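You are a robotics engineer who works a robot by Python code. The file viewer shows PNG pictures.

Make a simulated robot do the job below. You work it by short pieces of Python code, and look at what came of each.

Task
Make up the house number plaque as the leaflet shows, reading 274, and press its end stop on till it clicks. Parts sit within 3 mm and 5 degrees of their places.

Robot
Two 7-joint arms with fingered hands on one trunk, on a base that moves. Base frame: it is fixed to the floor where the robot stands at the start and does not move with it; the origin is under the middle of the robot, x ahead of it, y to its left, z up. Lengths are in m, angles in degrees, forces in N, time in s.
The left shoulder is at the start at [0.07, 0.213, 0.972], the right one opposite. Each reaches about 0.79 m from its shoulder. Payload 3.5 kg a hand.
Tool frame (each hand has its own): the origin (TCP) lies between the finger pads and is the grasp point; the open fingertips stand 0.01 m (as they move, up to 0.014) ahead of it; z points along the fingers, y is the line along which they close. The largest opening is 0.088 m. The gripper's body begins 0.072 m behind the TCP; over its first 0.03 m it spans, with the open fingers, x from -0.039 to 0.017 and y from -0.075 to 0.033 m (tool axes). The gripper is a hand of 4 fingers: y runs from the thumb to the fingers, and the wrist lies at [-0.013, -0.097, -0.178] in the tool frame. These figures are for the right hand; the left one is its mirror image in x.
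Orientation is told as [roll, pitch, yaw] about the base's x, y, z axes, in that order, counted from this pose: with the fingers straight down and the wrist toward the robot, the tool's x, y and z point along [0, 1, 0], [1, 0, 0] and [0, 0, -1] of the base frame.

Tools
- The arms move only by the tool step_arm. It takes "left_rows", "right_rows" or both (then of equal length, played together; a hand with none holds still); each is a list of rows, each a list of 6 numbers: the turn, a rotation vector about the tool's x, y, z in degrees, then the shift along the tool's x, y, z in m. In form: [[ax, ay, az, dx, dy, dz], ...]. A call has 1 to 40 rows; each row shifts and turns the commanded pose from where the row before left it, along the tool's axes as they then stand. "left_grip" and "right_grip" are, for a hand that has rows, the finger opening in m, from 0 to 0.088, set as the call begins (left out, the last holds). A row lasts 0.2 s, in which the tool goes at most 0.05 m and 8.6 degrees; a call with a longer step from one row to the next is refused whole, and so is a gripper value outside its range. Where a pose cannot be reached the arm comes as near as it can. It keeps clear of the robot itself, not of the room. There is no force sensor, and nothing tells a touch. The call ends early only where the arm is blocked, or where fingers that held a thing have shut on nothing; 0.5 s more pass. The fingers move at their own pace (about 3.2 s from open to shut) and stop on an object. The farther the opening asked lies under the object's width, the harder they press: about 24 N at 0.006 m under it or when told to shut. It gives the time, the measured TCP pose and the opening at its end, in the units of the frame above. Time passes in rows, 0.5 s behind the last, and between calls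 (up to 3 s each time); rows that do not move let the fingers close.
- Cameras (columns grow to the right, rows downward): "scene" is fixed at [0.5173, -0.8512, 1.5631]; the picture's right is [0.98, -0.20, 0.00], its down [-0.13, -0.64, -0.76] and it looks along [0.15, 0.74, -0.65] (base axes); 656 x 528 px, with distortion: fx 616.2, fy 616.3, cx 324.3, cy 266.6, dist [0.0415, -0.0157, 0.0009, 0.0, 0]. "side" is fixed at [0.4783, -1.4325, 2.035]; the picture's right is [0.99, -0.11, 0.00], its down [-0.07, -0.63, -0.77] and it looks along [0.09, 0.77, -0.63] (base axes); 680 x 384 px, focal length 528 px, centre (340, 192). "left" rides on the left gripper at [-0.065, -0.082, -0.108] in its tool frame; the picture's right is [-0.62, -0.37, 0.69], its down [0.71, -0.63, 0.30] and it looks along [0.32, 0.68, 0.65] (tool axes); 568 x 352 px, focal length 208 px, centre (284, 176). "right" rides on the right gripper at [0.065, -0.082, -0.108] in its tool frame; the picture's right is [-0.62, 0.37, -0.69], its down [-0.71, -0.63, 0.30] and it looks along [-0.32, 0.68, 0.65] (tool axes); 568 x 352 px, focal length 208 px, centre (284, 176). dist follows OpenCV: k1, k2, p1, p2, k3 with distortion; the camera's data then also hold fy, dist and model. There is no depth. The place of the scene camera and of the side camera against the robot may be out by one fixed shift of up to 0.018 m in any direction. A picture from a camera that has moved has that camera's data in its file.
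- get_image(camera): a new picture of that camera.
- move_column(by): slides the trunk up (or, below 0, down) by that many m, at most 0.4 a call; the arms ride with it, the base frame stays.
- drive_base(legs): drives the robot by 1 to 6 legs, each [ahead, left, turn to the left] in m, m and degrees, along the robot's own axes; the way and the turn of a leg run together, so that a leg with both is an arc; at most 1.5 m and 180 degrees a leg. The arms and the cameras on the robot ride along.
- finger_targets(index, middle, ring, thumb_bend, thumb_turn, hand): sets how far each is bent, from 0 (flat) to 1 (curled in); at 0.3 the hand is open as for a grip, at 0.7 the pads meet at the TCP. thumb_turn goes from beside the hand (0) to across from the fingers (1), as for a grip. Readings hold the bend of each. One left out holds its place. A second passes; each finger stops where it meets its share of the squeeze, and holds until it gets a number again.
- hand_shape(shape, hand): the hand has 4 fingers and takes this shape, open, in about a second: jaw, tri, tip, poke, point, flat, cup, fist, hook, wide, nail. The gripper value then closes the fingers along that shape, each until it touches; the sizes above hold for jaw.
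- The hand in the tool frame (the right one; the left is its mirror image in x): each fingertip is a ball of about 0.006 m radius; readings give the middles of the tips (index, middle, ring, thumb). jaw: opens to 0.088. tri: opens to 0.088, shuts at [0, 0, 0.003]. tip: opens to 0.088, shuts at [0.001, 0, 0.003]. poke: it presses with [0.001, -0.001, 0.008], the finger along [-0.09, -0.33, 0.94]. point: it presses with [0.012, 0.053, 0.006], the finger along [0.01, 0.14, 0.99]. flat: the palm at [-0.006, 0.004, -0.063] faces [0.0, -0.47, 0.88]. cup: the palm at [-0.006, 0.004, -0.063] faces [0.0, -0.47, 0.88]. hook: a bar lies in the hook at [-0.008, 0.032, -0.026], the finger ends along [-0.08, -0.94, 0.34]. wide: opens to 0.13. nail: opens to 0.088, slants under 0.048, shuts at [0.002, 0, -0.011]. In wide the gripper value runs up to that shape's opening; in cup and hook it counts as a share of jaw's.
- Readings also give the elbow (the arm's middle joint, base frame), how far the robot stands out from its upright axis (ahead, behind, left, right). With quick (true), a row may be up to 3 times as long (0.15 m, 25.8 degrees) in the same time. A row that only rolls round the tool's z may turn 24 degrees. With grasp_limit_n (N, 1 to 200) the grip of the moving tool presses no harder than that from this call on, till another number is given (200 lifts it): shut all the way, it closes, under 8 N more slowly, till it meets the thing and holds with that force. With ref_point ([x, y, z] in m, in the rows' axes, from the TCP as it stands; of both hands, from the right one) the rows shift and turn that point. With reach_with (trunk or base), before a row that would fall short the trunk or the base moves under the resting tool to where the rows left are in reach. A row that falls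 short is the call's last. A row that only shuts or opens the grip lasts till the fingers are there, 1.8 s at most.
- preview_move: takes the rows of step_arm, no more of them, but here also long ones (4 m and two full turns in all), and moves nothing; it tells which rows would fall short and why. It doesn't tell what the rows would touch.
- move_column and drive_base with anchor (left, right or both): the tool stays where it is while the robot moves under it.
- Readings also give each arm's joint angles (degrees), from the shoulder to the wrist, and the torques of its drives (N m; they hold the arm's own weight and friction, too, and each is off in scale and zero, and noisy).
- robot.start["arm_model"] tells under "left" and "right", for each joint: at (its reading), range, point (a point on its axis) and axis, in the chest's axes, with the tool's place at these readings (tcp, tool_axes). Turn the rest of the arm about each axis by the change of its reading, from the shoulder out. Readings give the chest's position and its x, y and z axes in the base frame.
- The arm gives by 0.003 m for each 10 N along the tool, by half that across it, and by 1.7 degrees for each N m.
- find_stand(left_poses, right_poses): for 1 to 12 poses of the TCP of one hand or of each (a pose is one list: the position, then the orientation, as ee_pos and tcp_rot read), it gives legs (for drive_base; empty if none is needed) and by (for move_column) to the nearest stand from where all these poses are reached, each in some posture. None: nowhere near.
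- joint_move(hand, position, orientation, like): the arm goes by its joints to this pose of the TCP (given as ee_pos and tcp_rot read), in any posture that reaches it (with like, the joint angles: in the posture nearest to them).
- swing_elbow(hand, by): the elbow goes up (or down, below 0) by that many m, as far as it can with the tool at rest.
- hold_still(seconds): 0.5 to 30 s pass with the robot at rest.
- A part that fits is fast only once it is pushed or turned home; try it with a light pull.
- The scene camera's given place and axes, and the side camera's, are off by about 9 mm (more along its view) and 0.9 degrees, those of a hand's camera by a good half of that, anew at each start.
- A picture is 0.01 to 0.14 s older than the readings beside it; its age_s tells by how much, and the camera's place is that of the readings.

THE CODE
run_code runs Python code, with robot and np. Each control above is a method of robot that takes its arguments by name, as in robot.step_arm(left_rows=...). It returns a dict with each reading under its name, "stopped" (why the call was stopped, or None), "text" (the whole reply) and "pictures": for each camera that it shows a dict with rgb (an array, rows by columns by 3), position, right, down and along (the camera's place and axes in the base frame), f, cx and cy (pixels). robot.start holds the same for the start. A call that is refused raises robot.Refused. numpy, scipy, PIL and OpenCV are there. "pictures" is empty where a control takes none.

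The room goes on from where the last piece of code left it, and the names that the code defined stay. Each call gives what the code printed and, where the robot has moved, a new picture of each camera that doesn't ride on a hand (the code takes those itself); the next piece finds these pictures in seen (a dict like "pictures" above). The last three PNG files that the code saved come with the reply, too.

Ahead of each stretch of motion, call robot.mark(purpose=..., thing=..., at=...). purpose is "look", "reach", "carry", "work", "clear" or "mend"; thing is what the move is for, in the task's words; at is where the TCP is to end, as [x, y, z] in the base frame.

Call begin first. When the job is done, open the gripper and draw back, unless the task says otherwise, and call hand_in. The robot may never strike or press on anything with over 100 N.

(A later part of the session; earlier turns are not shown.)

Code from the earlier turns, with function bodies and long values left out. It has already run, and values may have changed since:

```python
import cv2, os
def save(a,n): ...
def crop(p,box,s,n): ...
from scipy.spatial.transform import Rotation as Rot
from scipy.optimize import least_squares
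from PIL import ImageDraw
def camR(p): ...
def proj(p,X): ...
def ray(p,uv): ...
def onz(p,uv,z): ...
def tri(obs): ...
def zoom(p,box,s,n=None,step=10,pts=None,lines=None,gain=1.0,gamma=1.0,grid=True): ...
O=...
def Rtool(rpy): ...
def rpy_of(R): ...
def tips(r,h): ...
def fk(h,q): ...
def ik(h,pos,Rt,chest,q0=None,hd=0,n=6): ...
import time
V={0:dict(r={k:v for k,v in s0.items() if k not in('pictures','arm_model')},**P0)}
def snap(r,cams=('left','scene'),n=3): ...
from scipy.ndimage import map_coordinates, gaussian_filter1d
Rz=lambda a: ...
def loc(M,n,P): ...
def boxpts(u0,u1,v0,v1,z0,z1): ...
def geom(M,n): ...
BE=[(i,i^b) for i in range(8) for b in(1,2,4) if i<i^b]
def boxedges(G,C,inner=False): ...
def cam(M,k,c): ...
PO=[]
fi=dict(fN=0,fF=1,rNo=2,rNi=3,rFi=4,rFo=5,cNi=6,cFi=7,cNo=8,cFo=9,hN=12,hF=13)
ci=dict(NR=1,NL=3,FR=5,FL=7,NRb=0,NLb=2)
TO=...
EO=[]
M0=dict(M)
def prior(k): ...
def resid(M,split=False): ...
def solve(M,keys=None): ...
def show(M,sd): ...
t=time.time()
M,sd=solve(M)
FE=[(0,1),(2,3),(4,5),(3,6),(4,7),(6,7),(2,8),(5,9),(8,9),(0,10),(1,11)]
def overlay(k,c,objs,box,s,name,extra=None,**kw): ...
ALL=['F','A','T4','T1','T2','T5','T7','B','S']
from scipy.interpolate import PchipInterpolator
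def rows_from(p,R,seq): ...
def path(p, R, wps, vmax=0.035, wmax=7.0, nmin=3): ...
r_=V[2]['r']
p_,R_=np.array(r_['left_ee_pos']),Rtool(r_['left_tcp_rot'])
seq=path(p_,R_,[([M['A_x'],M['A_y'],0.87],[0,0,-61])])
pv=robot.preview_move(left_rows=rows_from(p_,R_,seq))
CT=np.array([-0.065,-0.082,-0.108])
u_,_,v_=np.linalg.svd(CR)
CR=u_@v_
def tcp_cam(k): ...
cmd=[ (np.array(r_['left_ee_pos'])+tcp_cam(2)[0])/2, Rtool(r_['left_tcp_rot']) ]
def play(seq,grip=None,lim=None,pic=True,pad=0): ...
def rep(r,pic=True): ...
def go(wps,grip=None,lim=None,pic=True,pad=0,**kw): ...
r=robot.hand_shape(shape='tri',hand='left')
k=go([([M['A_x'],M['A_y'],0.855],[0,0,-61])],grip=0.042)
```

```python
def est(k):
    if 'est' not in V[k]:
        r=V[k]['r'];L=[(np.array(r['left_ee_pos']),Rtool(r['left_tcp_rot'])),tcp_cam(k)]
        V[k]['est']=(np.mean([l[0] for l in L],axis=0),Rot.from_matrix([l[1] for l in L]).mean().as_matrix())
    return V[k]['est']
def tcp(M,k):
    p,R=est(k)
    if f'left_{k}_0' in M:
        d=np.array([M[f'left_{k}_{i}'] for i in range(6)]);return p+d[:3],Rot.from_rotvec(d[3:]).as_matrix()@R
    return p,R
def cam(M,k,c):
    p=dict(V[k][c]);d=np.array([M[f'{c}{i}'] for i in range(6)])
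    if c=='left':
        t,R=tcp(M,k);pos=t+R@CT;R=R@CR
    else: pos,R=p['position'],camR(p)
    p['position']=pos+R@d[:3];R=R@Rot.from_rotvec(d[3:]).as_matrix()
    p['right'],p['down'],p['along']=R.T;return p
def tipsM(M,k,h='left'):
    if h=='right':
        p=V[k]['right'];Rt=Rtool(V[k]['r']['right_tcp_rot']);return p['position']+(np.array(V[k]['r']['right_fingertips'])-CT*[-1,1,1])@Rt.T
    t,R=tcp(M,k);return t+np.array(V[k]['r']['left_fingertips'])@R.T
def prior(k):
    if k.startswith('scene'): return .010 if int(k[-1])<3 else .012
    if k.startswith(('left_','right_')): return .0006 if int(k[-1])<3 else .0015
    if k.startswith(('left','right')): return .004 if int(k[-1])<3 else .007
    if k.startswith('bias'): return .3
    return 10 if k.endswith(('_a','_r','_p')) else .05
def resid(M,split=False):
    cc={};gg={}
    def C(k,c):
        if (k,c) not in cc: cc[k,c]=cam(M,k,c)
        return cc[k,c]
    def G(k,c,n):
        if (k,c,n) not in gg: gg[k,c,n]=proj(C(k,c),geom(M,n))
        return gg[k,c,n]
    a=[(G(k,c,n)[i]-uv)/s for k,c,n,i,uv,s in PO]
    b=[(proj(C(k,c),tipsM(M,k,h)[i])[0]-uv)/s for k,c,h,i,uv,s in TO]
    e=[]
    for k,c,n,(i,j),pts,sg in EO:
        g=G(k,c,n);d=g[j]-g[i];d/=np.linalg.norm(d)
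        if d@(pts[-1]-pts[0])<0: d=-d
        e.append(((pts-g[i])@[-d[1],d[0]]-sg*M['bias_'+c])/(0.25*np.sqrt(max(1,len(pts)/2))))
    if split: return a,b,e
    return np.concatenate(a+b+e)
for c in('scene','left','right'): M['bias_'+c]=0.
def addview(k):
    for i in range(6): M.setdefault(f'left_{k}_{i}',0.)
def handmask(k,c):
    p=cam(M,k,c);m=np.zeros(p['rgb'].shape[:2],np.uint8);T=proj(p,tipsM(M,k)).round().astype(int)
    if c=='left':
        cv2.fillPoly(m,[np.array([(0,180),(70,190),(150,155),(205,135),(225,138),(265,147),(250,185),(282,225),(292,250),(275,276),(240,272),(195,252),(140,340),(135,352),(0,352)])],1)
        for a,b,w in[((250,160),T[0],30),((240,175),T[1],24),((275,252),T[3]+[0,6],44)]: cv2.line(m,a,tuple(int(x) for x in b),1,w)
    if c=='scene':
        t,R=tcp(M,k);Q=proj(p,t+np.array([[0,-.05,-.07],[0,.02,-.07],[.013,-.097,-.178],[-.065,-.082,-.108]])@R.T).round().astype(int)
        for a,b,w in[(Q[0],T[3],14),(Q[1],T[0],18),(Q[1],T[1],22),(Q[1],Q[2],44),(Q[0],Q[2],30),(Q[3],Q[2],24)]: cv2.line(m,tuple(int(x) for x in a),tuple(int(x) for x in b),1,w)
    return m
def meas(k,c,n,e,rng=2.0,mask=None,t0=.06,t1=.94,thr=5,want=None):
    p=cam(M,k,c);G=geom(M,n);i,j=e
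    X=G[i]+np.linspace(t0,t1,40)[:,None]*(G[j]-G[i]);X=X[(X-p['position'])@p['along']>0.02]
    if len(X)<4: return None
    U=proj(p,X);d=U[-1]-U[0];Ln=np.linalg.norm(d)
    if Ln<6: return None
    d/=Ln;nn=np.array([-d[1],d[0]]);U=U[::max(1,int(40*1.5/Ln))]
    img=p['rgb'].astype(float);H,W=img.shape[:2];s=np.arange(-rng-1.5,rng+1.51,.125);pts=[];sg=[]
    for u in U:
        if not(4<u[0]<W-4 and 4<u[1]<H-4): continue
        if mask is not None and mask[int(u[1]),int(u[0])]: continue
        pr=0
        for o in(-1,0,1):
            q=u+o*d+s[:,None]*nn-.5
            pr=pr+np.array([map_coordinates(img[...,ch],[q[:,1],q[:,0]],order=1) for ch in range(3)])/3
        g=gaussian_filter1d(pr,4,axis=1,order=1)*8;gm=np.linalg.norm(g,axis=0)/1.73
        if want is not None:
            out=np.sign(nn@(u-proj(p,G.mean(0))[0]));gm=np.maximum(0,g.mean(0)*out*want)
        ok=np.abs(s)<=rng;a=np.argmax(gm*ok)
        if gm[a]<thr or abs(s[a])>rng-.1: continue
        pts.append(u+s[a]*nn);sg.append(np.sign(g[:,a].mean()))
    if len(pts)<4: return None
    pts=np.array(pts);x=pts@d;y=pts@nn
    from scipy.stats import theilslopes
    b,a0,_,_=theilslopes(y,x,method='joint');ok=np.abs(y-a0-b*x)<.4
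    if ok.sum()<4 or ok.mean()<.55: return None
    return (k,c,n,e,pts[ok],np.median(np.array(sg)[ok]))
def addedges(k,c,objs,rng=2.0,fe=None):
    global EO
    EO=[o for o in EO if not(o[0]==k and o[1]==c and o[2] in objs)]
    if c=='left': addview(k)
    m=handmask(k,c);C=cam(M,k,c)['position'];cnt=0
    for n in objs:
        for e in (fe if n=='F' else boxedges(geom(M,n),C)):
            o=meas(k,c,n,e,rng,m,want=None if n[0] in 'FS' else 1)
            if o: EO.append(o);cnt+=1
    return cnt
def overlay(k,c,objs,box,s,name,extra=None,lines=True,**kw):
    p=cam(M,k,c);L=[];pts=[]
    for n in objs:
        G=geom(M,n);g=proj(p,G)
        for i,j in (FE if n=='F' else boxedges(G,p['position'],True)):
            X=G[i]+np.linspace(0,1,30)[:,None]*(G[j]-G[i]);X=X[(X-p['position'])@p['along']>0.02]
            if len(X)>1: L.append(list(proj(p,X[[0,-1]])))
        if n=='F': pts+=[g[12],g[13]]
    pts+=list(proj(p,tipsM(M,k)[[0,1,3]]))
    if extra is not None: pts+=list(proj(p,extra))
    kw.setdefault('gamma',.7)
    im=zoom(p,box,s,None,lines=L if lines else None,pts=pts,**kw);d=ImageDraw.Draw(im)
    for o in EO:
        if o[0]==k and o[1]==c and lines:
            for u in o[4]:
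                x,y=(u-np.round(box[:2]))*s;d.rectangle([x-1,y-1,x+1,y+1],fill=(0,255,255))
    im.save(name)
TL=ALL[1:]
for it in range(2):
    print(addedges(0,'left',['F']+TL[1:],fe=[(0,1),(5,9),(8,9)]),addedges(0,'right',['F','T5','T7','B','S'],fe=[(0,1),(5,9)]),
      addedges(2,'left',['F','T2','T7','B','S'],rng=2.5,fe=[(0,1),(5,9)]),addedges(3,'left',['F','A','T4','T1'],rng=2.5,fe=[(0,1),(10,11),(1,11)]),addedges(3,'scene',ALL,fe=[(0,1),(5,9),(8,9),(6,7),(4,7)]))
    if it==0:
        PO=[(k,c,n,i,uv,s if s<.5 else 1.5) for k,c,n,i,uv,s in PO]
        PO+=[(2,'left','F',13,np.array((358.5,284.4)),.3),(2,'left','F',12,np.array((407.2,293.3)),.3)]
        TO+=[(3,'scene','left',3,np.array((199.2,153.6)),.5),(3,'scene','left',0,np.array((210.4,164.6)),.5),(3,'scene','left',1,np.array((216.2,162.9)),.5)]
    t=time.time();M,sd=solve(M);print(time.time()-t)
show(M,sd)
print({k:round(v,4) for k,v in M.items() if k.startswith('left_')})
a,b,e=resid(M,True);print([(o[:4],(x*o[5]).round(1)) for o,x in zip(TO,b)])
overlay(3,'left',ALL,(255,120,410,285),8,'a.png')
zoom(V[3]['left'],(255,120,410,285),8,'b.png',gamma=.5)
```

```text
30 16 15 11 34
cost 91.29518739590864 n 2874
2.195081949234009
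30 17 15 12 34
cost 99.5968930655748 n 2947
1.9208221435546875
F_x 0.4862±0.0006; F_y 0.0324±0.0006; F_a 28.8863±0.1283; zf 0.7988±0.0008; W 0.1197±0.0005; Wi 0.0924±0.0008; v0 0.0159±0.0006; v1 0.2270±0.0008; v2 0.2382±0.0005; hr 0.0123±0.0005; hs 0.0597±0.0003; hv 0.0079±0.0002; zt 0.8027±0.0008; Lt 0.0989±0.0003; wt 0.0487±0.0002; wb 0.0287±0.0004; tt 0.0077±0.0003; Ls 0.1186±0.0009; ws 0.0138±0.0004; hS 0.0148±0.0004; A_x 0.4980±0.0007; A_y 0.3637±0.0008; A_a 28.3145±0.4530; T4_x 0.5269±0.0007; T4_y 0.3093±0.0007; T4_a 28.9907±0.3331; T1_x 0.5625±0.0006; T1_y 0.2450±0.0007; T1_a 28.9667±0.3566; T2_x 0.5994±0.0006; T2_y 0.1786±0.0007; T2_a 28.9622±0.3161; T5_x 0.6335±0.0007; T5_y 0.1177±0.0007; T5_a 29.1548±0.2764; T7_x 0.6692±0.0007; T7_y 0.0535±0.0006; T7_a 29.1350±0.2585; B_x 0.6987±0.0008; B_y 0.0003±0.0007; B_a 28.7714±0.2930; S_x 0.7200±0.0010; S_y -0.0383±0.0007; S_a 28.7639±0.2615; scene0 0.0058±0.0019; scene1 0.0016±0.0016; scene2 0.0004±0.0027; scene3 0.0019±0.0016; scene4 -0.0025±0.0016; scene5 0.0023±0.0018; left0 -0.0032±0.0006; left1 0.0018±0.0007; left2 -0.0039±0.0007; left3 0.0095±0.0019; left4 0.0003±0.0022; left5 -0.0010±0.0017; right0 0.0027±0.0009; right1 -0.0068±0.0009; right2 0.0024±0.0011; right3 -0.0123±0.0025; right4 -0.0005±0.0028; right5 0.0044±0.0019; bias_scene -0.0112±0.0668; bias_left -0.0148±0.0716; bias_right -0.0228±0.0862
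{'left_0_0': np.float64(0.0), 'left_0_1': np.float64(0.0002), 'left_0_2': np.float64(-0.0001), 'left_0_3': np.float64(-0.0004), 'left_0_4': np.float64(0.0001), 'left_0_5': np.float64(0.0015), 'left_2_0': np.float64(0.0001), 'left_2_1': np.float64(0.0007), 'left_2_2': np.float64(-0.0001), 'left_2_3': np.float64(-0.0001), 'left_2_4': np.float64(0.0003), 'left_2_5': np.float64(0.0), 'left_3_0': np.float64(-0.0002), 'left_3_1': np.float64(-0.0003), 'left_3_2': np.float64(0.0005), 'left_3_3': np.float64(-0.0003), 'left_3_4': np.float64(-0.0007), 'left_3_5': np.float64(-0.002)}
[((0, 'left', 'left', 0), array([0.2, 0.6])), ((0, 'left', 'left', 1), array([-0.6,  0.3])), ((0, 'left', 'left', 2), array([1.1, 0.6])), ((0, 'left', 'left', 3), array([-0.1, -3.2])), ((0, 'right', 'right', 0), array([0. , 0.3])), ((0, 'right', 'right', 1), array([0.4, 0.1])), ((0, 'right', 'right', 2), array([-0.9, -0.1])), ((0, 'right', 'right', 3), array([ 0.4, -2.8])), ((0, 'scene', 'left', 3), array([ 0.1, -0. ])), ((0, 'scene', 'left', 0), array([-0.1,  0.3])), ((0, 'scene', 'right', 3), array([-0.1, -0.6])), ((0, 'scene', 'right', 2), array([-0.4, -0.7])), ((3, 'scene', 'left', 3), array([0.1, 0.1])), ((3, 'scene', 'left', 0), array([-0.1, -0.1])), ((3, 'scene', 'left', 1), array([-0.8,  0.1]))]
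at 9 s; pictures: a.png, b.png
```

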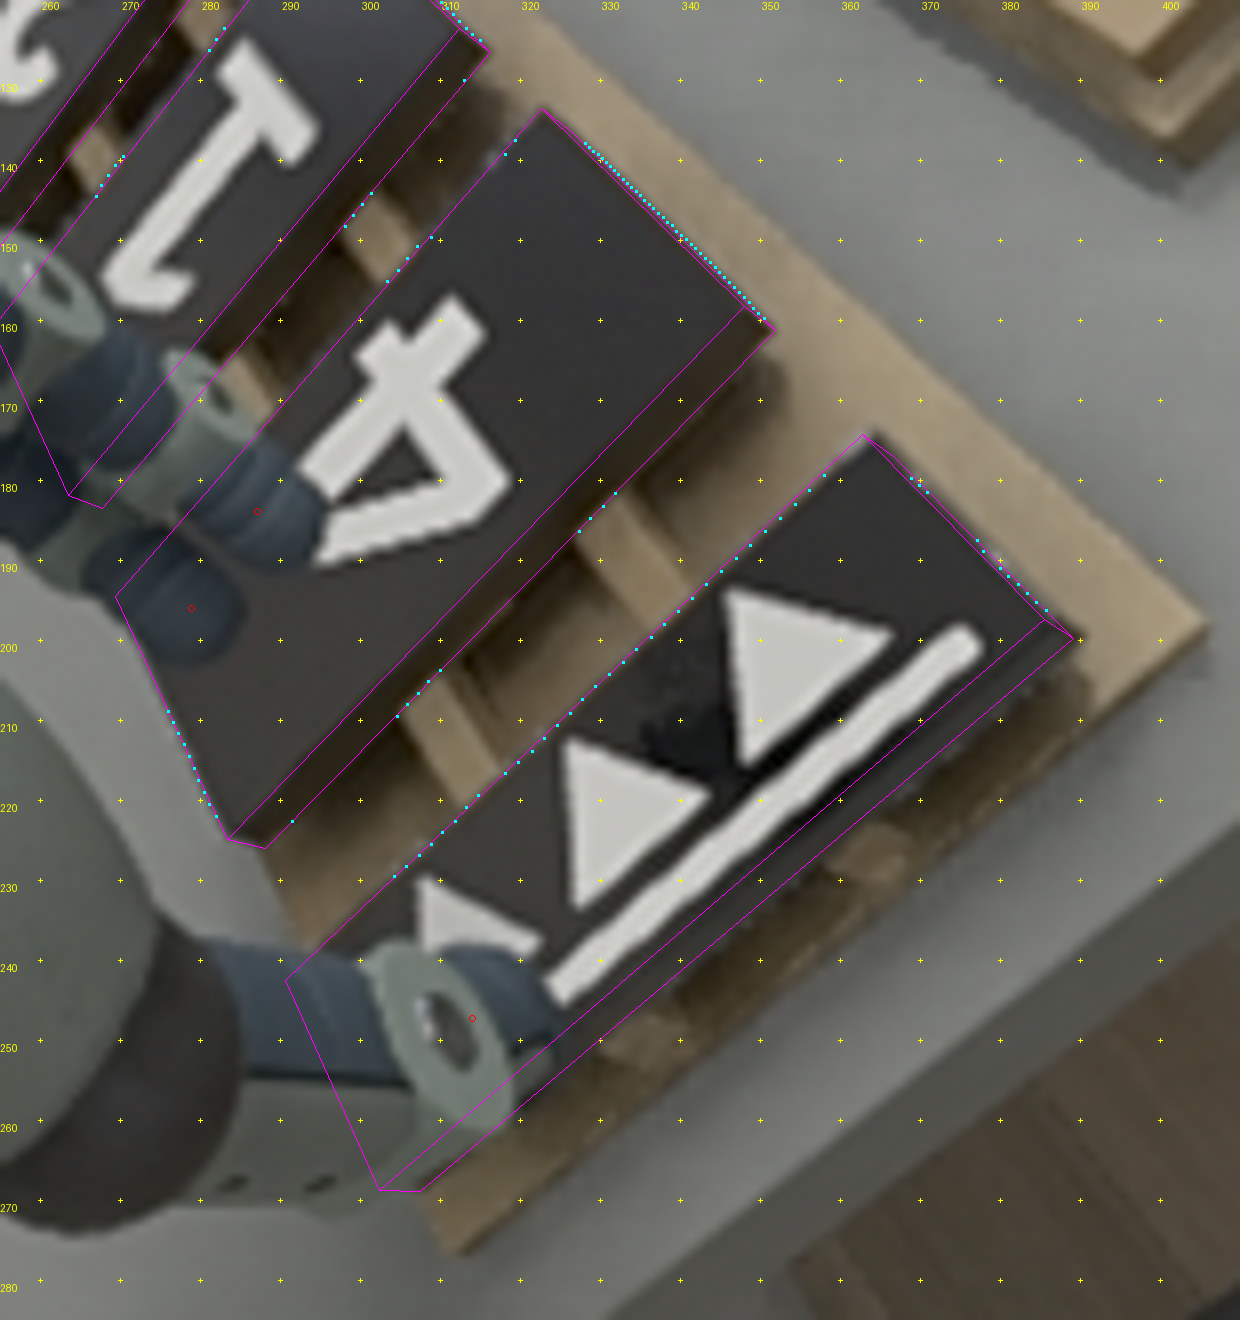

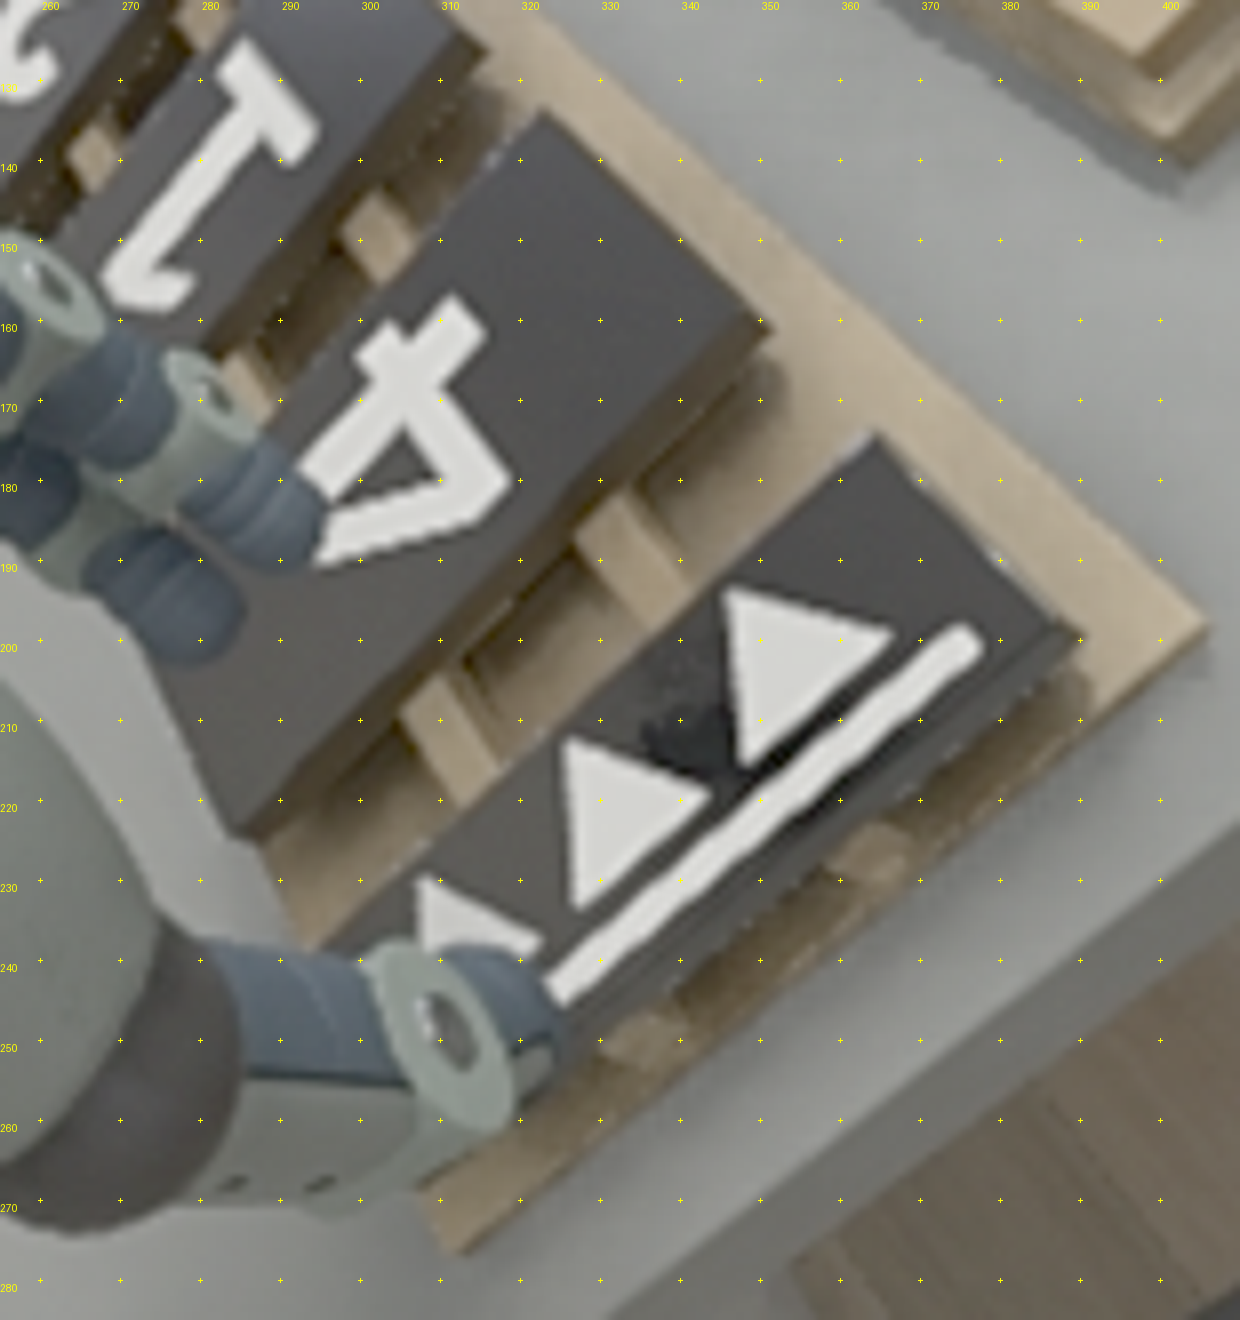

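```python
k=go([([0.4980,0.3640,0.8040],[0,0,-61.3])],vmax=0.02)
overlay(k,'left',ALL,(235,90,430,290),6,'a.png',gamma=.5)
overlay(k,'scene',ALL,(170,130,260,215),12,'b.png')
```

```text
view 4 t 10.5 cmd [0.498 0.364 0.804] [  0.    0.  -61.3] | read-cmd mm [-0.4 -0.5  0. ] cam-cmd [-1.9  0.7  1.6] rot [0.0, -0.1, -61.3] open 0.0422 stop None
   tips [[-0.0065, 0.0275, 0.0021], [0.0067, 0.0269, 0.0037], [0.0215, -0.0066, -0.0466], [0.0, -0.028, 0.0024]] bend [0.51, 0.51, 0.95, 0.51, 1.0]
   q [100.8, 111.2, 69.3, 88.9, 59.6, -28.0, -145.8] tq [1.07, -3.63, 6.64, 0.07, -0.41, -0.47, -0.06] chest z 1.1197
at 11 s; pictures: scene, side, a.png, b.png
```

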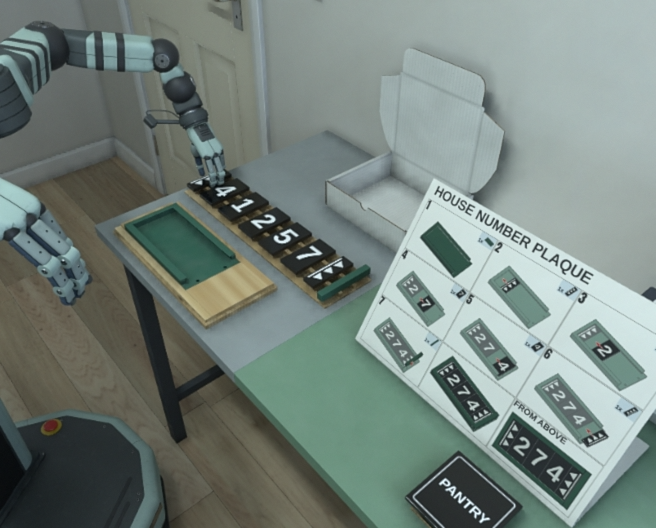

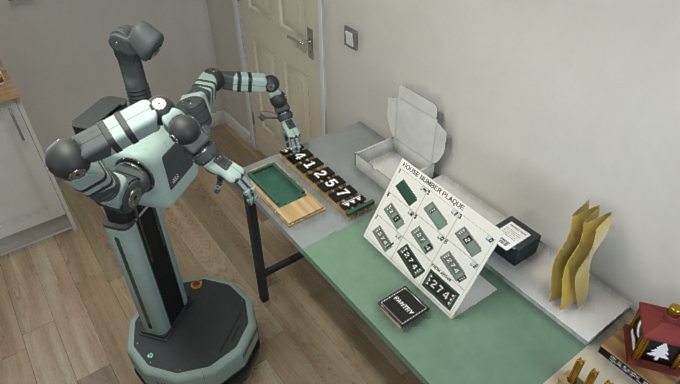

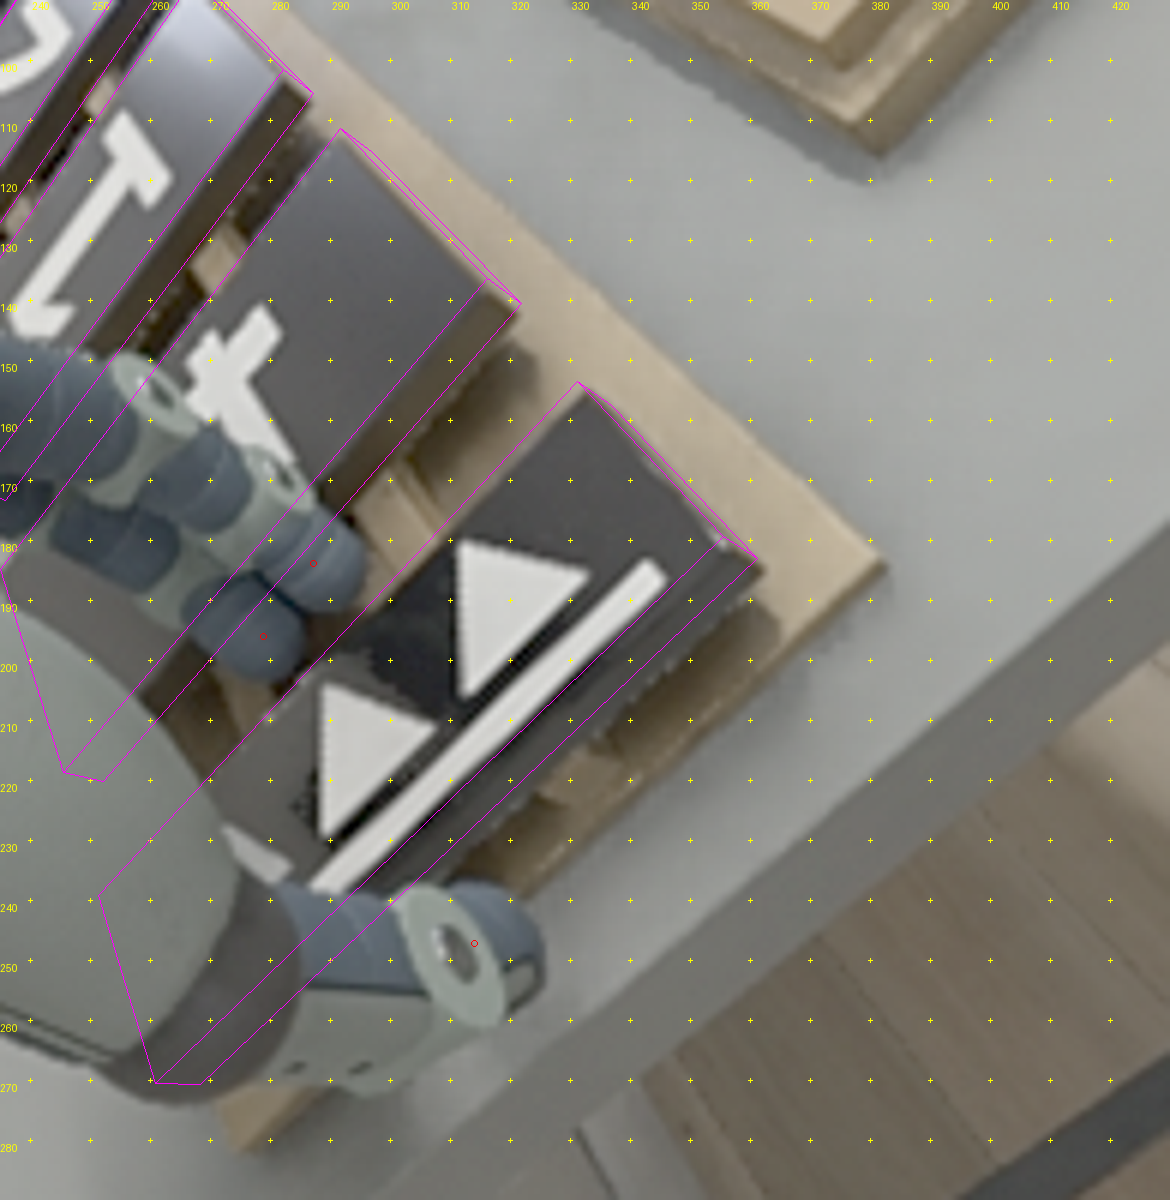

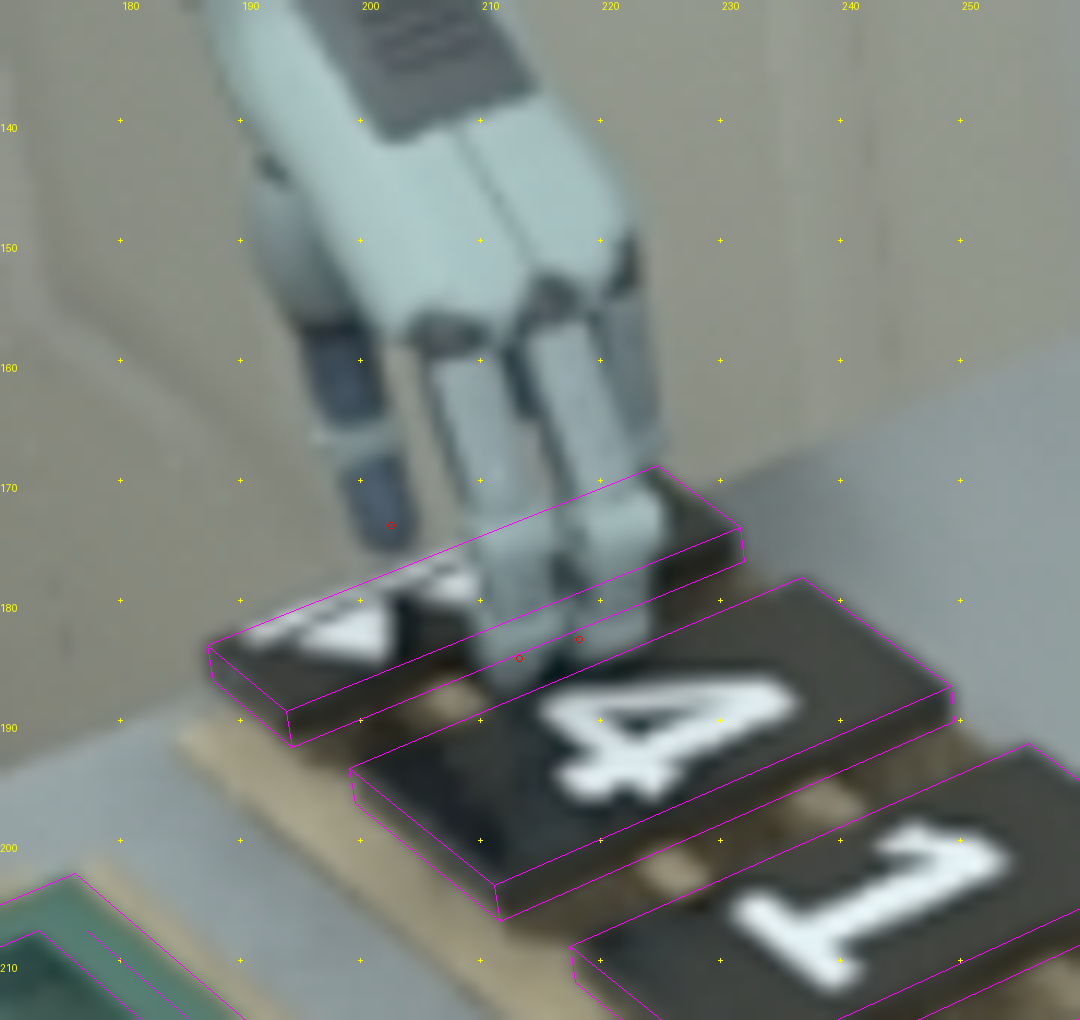

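```python
_geom0=geom
def pattern(M):
    L=[]
    for c in(-1,0,1):
        u=c*M['pp'];L+=[[u-M['ph'],M['pb'],0],[u+M['ph'],M['pb'],0],[u,M['pt'],0]]
    return np.array(L+[[-M['ll'],M['l0'],0],[M['ll'],M['l0'],0],[M['ll'],M['l1'],0],[-M['ll'],M['l1'],0]])
PE=[(8+3*t+a,8+3*t+b) for t in range(3) for a,b in((0,1),(1,2),(2,0))]+[(17,18),(19,20)]
def shape(M,n):   # local points, origin at the middle of the top face
    if n[0]=='S': return boxpts(-M['Ls']/2,M['Ls']/2,-M['ws']/2,M['ws']/2,-M['hS'],0)
    w=M['wt'] if n[0]=='T' else M['wb'];B=boxpts(-M['Lt']/2,M['Lt']/2,-w/2,w/2,-M['tt'],0)
    return B if n[0]=='T' else np.vstack([B,pattern(M)])
def opose(M,n):
    if n+'_z' in M: return np.array([M[n+'_x'],M[n+'_y'],M[n+'_z']]),Rot.from_euler('xyz',[M[n+'_r'],M[n+'_p'],M[n+'_a']],degrees=True).as_matrix()
    z=(M['zf'] if '.' in n else M['zt']-M['tt'])+(M['hS'] if n[0]=='S' else M['tt'])
    return np.array([M[n+'_x'],M[n+'_y'],z]),Rz(M[n+'_a'])
def geom(M,n):
    if n=='F': return _geom0(M,n)
    t,R=opose(M,n);return shape(M,n)@R.T+t
p=cam(M,3,'left');t_,R_=opose(M,'A')
for uv in [(345.3,193.2),(348,216.3),(367,199),(325.2,212),(326.8,234),(344,219.2),(375.2,197.7),(378,201),(323,243),(325.3,245.7)]: print(uv,(onz(p,uv,M['zt'])-t_)@R_)
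```

```text
(345.3, 193.2) [-0.0269 -0.0126  0.    ]
(348, 216.3) [-0.0161  0.0055  0.    ]
(367, 199) [-0.038   0.0052  0.    ]
(325.2, 212) [-0.0007 -0.0128  0.    ]
(326.8, 234) [0.0097 0.0047 0.    ]
(344, 219.2) [-0.0117  0.005   0.    ]
(375.2, 197.7) [-0.0435  0.009   0.    ]
(378, 201) [-0.0434  0.0126  0.    ]
(323, 243) [0.0175 0.0087 0.    ]
(325.3, 245.7) [0.0168 0.012  0.    ]
at 11 s; pictures: none, as the robot has not moved
```

```python
new=dict(pp=.0262,ph=.011,pb=.0052,pt=-.0127,ll=.0427,l0=.009,l1=.0123);M.update(new);M0.update(new)
def addedges(k,c,objs,rng=2.0,fe=None,skip=()):
    global EO
    EO=[o for o in EO if not(o[0]==k and o[1]==c and o[2] in objs)]
    if c=='left': addview(k)
    m=handmask(k,c);C=cam(M,k,c)['position'];cnt=0
    for n in objs:
        G=geom(M,n)
        for e in (fe if n=='F' else boxedges(G[:8],C)):
            if (n,e) in skip: continue
            o=meas(k,c,n,e,rng,m,want=None if n[0] in 'FS' else 1)
            if o: EO.append(o);cnt+=1
        if n[0] in 'AB' and c=='left' and np.linalg.norm(G.mean(0)-C)<.25:
            for e in PE:
                o=meas(k,c,n,e,min(rng,1.5),m,t0=.15,t1=.85,thr=25)
                if o: EO.append(o);cnt+=1
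    return cnt
addview(4)
PO+=[(4,'left','A',10,np.array((311.3,179.8)),1.),(4,'left','A',9,np.array((312,207)),1.),(4,'left','A',8,np.array((333.7,185.3)),1.),(4,'left','A',13,np.array((288.5,203.8)),1.),(4,'left','A',11,np.array((308.3,210.5)),1.)]
TO+=[(3,'left','left',0,np.array((288.4,184.4)),.8),(3,'left','left',1,np.array((278.6,196.2)),.8),(3,'left','left',3,np.array((314.3,248)),1.2),(4,'scene','left',3,np.array((202.1,173.6)),.5)]
M,sd=solve(M,[k for k in M if k.startswith('left_4_')]+['A_x','A_y'])
for it in range(2):
    print(addedges(3,'left',['A']),addedges(4,'left',['A','T4','T1','F'],fe=[(10,11),(1,11)]))
    M,sd=solve(M)
show(M,sd)
def inhand(k,n):
    t,R=tcp(M,k);a,B=opose(M,n);return R.T@(a-t),R.T@B
print(tcp(M,4)[0],rpy_of(tcp(M,4)[1]),inhand(4,'A')[0]);print((tipsM(M,4)-opose(M,'A')[0])@opose(M,'A')[1])
a,b,e=resid(M,True);print([(o[:4],(x*o[5]).round(1)) for o,x in zip(TO,b)])
overlay(4,'left',ALL,(235,90,430,290),6,'a.png',gamma=.5)
```

```text
cost 95.54128110559272 n 2890
10 18
cost 145.31282023221382 n 3399
11 20
cost 154.59241795574098 n 3432
F_x 0.4863±0.0005; F_y 0.0322±0.0005; F_a 28.7298±0.1153; zf 0.7988±0.0006; W 0.1201±0.0005; Wi 0.0924±0.0008; v0 0.0160±0.0006; v1 0.2276±0.0008; v2 0.2385±0.0005; hr 0.0121±0.0005; hs 0.0597±0.0003; hv 0.0080±0.0002; zt 0.8026±0.0006; Lt 0.0990±0.0003; wt 0.0490±0.0002; wb 0.0295±0.0002; tt 0.0080±0.0002; Ls 0.1192±0.0009; ws 0.0140±0.0004; hS 0.0149±0.0004; A_x 0.4975±0.0006; A_y 0.3641±0.0006; A_a 27.6905±0.2034; T4_x 0.5274±0.0005; T4_y 0.3093±0.0005; T4_a 28.6785±0.2763; T1_x 0.5627±0.0005; T1_y 0.2448±0.0005; T1_a 28.6886±0.3291; T2_x 0.5998±0.0005; T2_y 0.1784±0.0005; T2_a 28.8744±0.3121; T5_x 0.6338±0.0006; T5_y 0.1174±0.0006; T5_a 29.1082±0.2709; T7_x 0.6693±0.0007; T7_y 0.0531±0.0006; T7_a 29.0507±0.2552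; B_x 0.6988±0.0007; B_y -0.0001±0.0006; B_a 28.6720±0.2891; S_x 0.7203±0.0009; S_y -0.0387±0.0007; S_a 28.6916±0.2576; scene0 0.0064±0.0018; scene1 0.0013±0.0016; scene2 -0.0006±0.0025; scene3 0.0014±0.0015; scene4 -0.0027±0.0014; scene5 0.0034±0.0017; left0 -0.0036±0.0005; left1 0.0017±0.0005; left2 -0.0040±0.0006; left3 0.0106±0.0017; left4 0.0014±0.0019; left5 0.0005±0.0016; right0 0.0027±0.0009; right1 -0.0072±0.0008; right2 0.0020±0.0010; right3 -0.0142±0.0024; right4 0.0001±0.0027; right5 0.0045±0.0018; bias_scene -0.0719±0.0586; bias_left -0.0767±0.0608; bias_right -0.1284±0.0762; pp 0.0262±0.0001; ph 0.0105±0.0002; pb 0.0045±0.0001; pt -0.0124±0.0003; ll 0.0427±0.0500; l0 0.0080±0.0002; l1 0.0117±0.0002
[0.4964 0.3634 0.805 ] [  0.0384  -0.0427 -61.3383] [ 0.0013 -0.0001  0.0024]
[[-0.0073 -0.0277  0.0003]
 [ 0.0059 -0.0269 -0.0013]
 [ 0.0201  0.0069  0.049 ]
 [-0.0017  0.0279 -0.    ]]
[((0, 'left', 'left', 0), array([0.3, 0.9])), ((0, 'left', 'left', 1), array([-0.4,  0.6])), ((0, 'left', 'left', 2), array([1.3, 0.9])), ((0, 'left', 'left', 3), array([ 0.4, -3. ])), ((0, 'right', 'right', 0), array([-0.1,  0.3])), ((0, 'right', 'right', 1), array([0.2, 0.1])), ((0, 'right', 'right', 2), array([-1.1, -0.2])), ((0, 'right', 'right', 3), array([ 0.4, -3. ])), ((0, 'scene', 'left', 3), array([0.1, 0.1])), ((0, 'scene', 'left', 0), array([-0.2,  0.3])), ((0, 'scene', 'right', 3), array([-0.1, -0.6])), ((0, 'scene', 'right', 2), array([-0.5, -0.7])), ((3, 'scene', 'left', 3), array([ 0., -0.])), ((3, 'scene', 'left', 0), array([-0.1, -0.3])), ((3, 'scene', 'left', 1), array([-0.9, -0.1])), ((3, 'left', 'left', 0), array([-1. , -0.2])), ((3, 'left', 'left', 1), array([0.6, 0.2])), ((3, 'left', 'left', 3), array([ 0.1, -0.5])), ((4, 'scene', 'left', 3), array([0.3, 0.2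]))]
at 11 s; pictures: a.png
```

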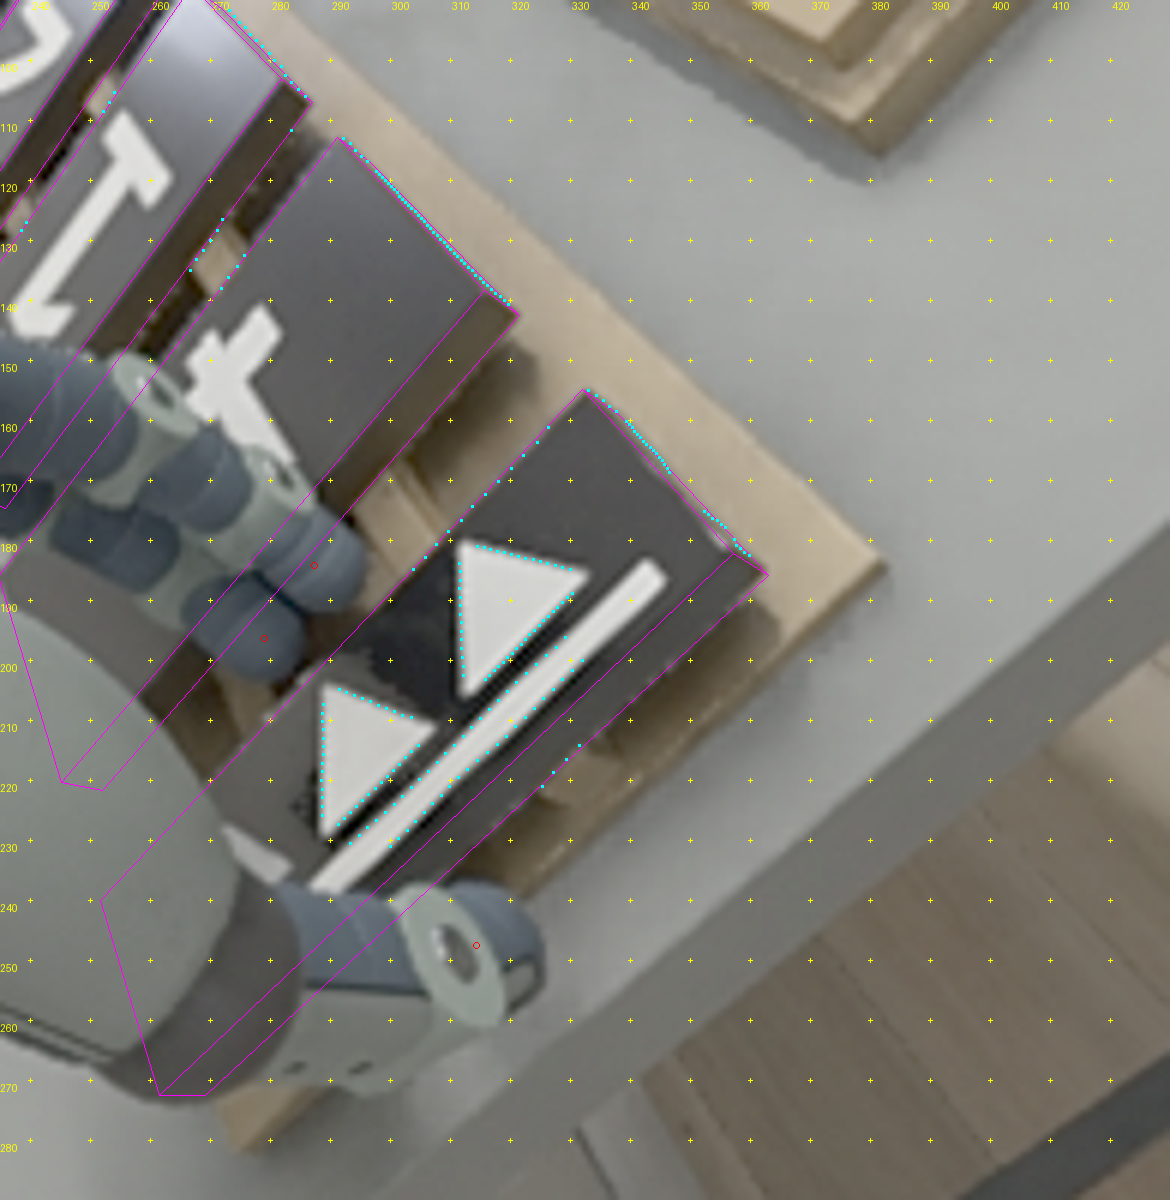

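```python
U=lambda:Rz(M['F_a'])[:,0]
Vv=lambda:Rz(M['F_a'])[:,1]
Z=np.array([0,0,1.])
k=play([(cmd[0]+0.001*U()-0.0006*Z,Rtool([0,0,-61.6]))],grip=0.0,lim=9,pad=3)
overlay(k,'left',ALL,(235,90,430,290),6,'a.png',gamma=.5)
```

```text
view 5 t 11.8 cmd [0.4989 0.3645 0.8034] [  0.    0.  -61.6] | read-cmd mm [ 0.  -0.8  1.3] cam-cmd [-1.4 -1.   1. ] rot [-0.1, 0.1, -61.8] open 0.0275 stop None
   tips [[-0.0068, 0.0184, 0.0035], [0.0073, 0.0194, 0.0028], [0.0208, -0.0062, -0.0477], [0.0005, -0.0203, 0.0019]] bend [0.58, 0.59, 0.96, 0.58, 1.0]
   q [100.7, 110.6, 69.1, 88.1, 59.5, -28.6, -146.4] tq [1.31, -2.9, 6.24, 0.22, -0.52, -0.43, -0.01] chest z 1.1197
at 12 s; pictures: scene, side, a.png
```

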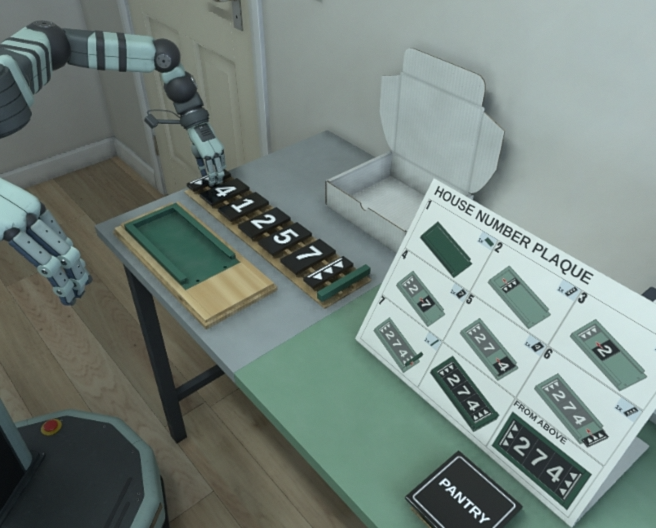

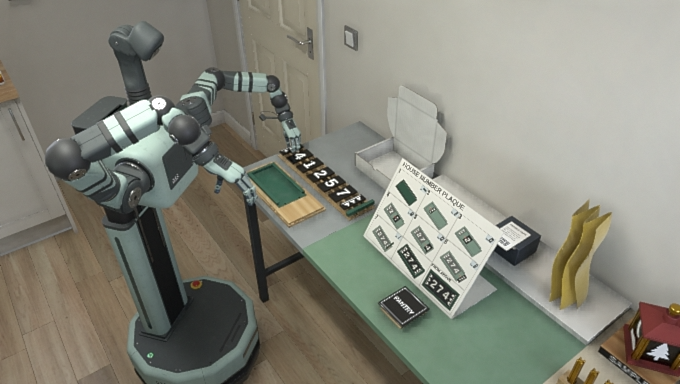

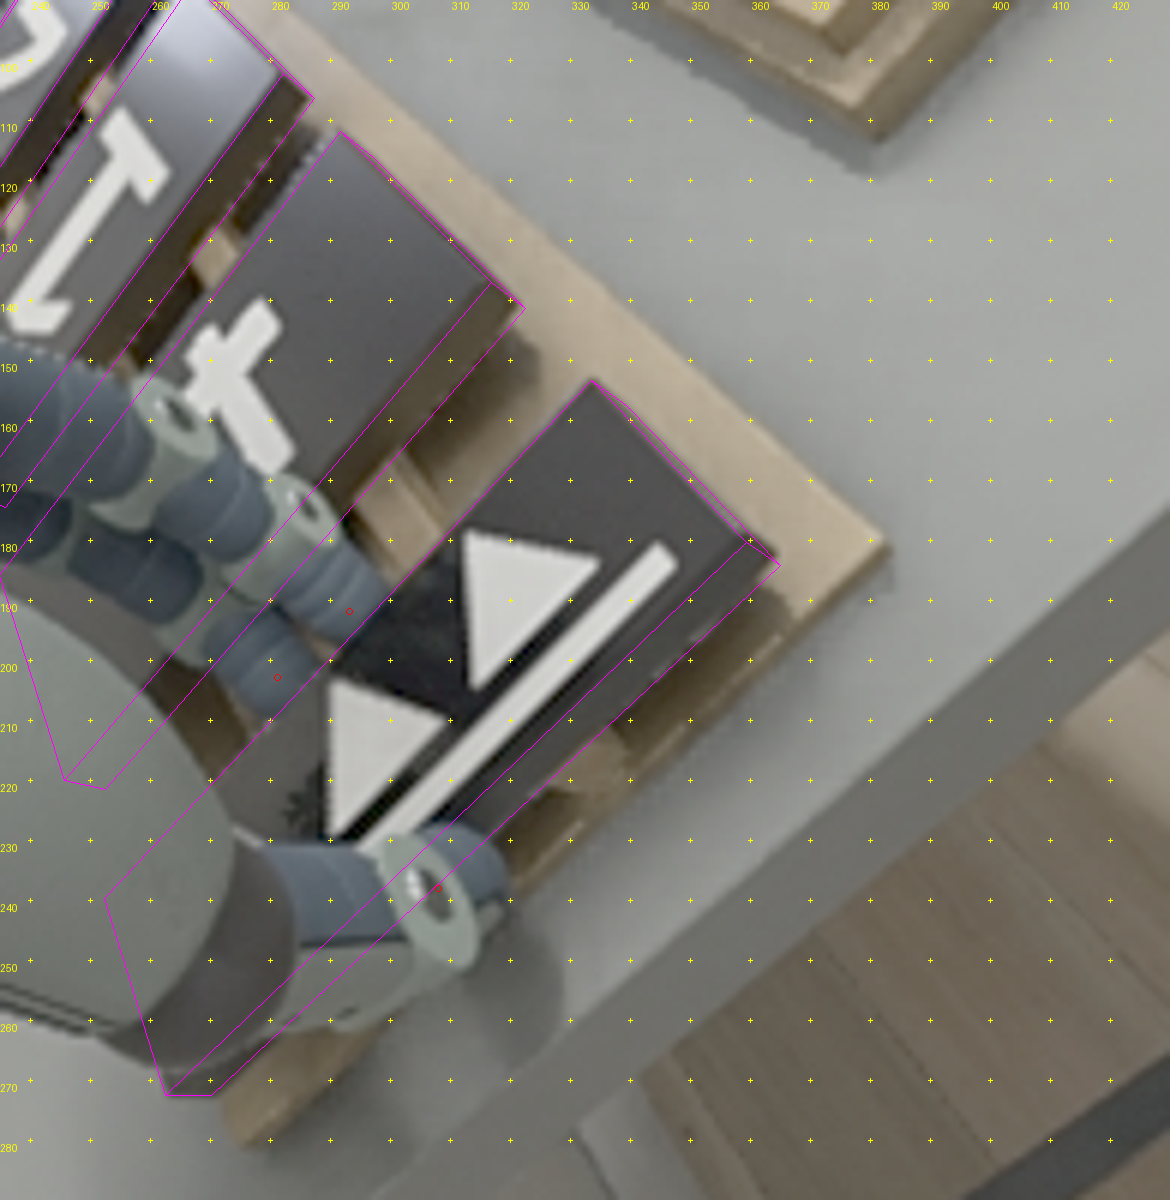

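```python
def FP(u,v,z): return loc(M,'F',[u,v,z])[0]
def toF(X): return (np.array(X)-[M['F_x'],M['F_y'],M['zf']])@Rz(M['F_a'])
YF=M['F_a']-90
robot.mark(purpose='carry',thing='first border tile',at=FP(0,-0.011,0.809).tolist())
k=go([(cmd[0]+0.03*Z,[0,0,-61.6]),((cmd[0]+FP(0,-0.011,0.80))/2+0.055*Z,[0,0,YF]),(FP(0,-0.010,0.838),[0,0,YF]),(FP(0,-0.011,0.815),[0,0,YF])],vmax=0.032)
def place(n,t,R,free=True):
    e=Rot.from_matrix(R).as_euler('xyz',degrees=True)
    d={n+'_x':t[0],n+'_y':t[1],n+'_a':e[2]}
    if free: d.update({n+'_z':t[2],n+'_r':e[0],n+'_p':e[1]})
    M.update(d);M0.update(d)
def held(k,n,ih):
    t,R=tcp(M,k);place(n,t+R@ih[0],R@ih[1])
ih=inhand(5,'A');held(k,f'A.{k}',ih)
overlay(k,'left',['F',f'A.{k}'],(235,120,450,352),5.5,'a.png',gamma=.5)
overlay(k,'scene',['F',f'A.{k}'],(170,225,270,310),12,'b.png')
```

```text
view 6 t 15.3 cmd [0.4916 0.0225 0.815 ] [  0.    0.  -61.3] | read-cmd mm [ 0.4 -2.1  2. ] cam-cmd [-1.8 -0.6  2.4] rot [0.2, -0.2, -61.1] open 0.0265 stop None
   tips [[-0.0068, 0.0184, 0.0035], [0.0073, 0.0194, 0.0028], [0.0217, -0.0038, -0.055], [-0.0004, -0.019, 0.0017]] bend [0.58, 0.59, 1.0, 0.58, 1.0]
   q [99.9, 74.4, 59.8, 129.1, 34.3, 17.2, -85.4] tq [8.09, -1.65, 5.97, 0.76, -0.98, -0.1, -0.05] chest z 1.1211
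at 15 s; pictures: scene, side, a.png, b.png
```

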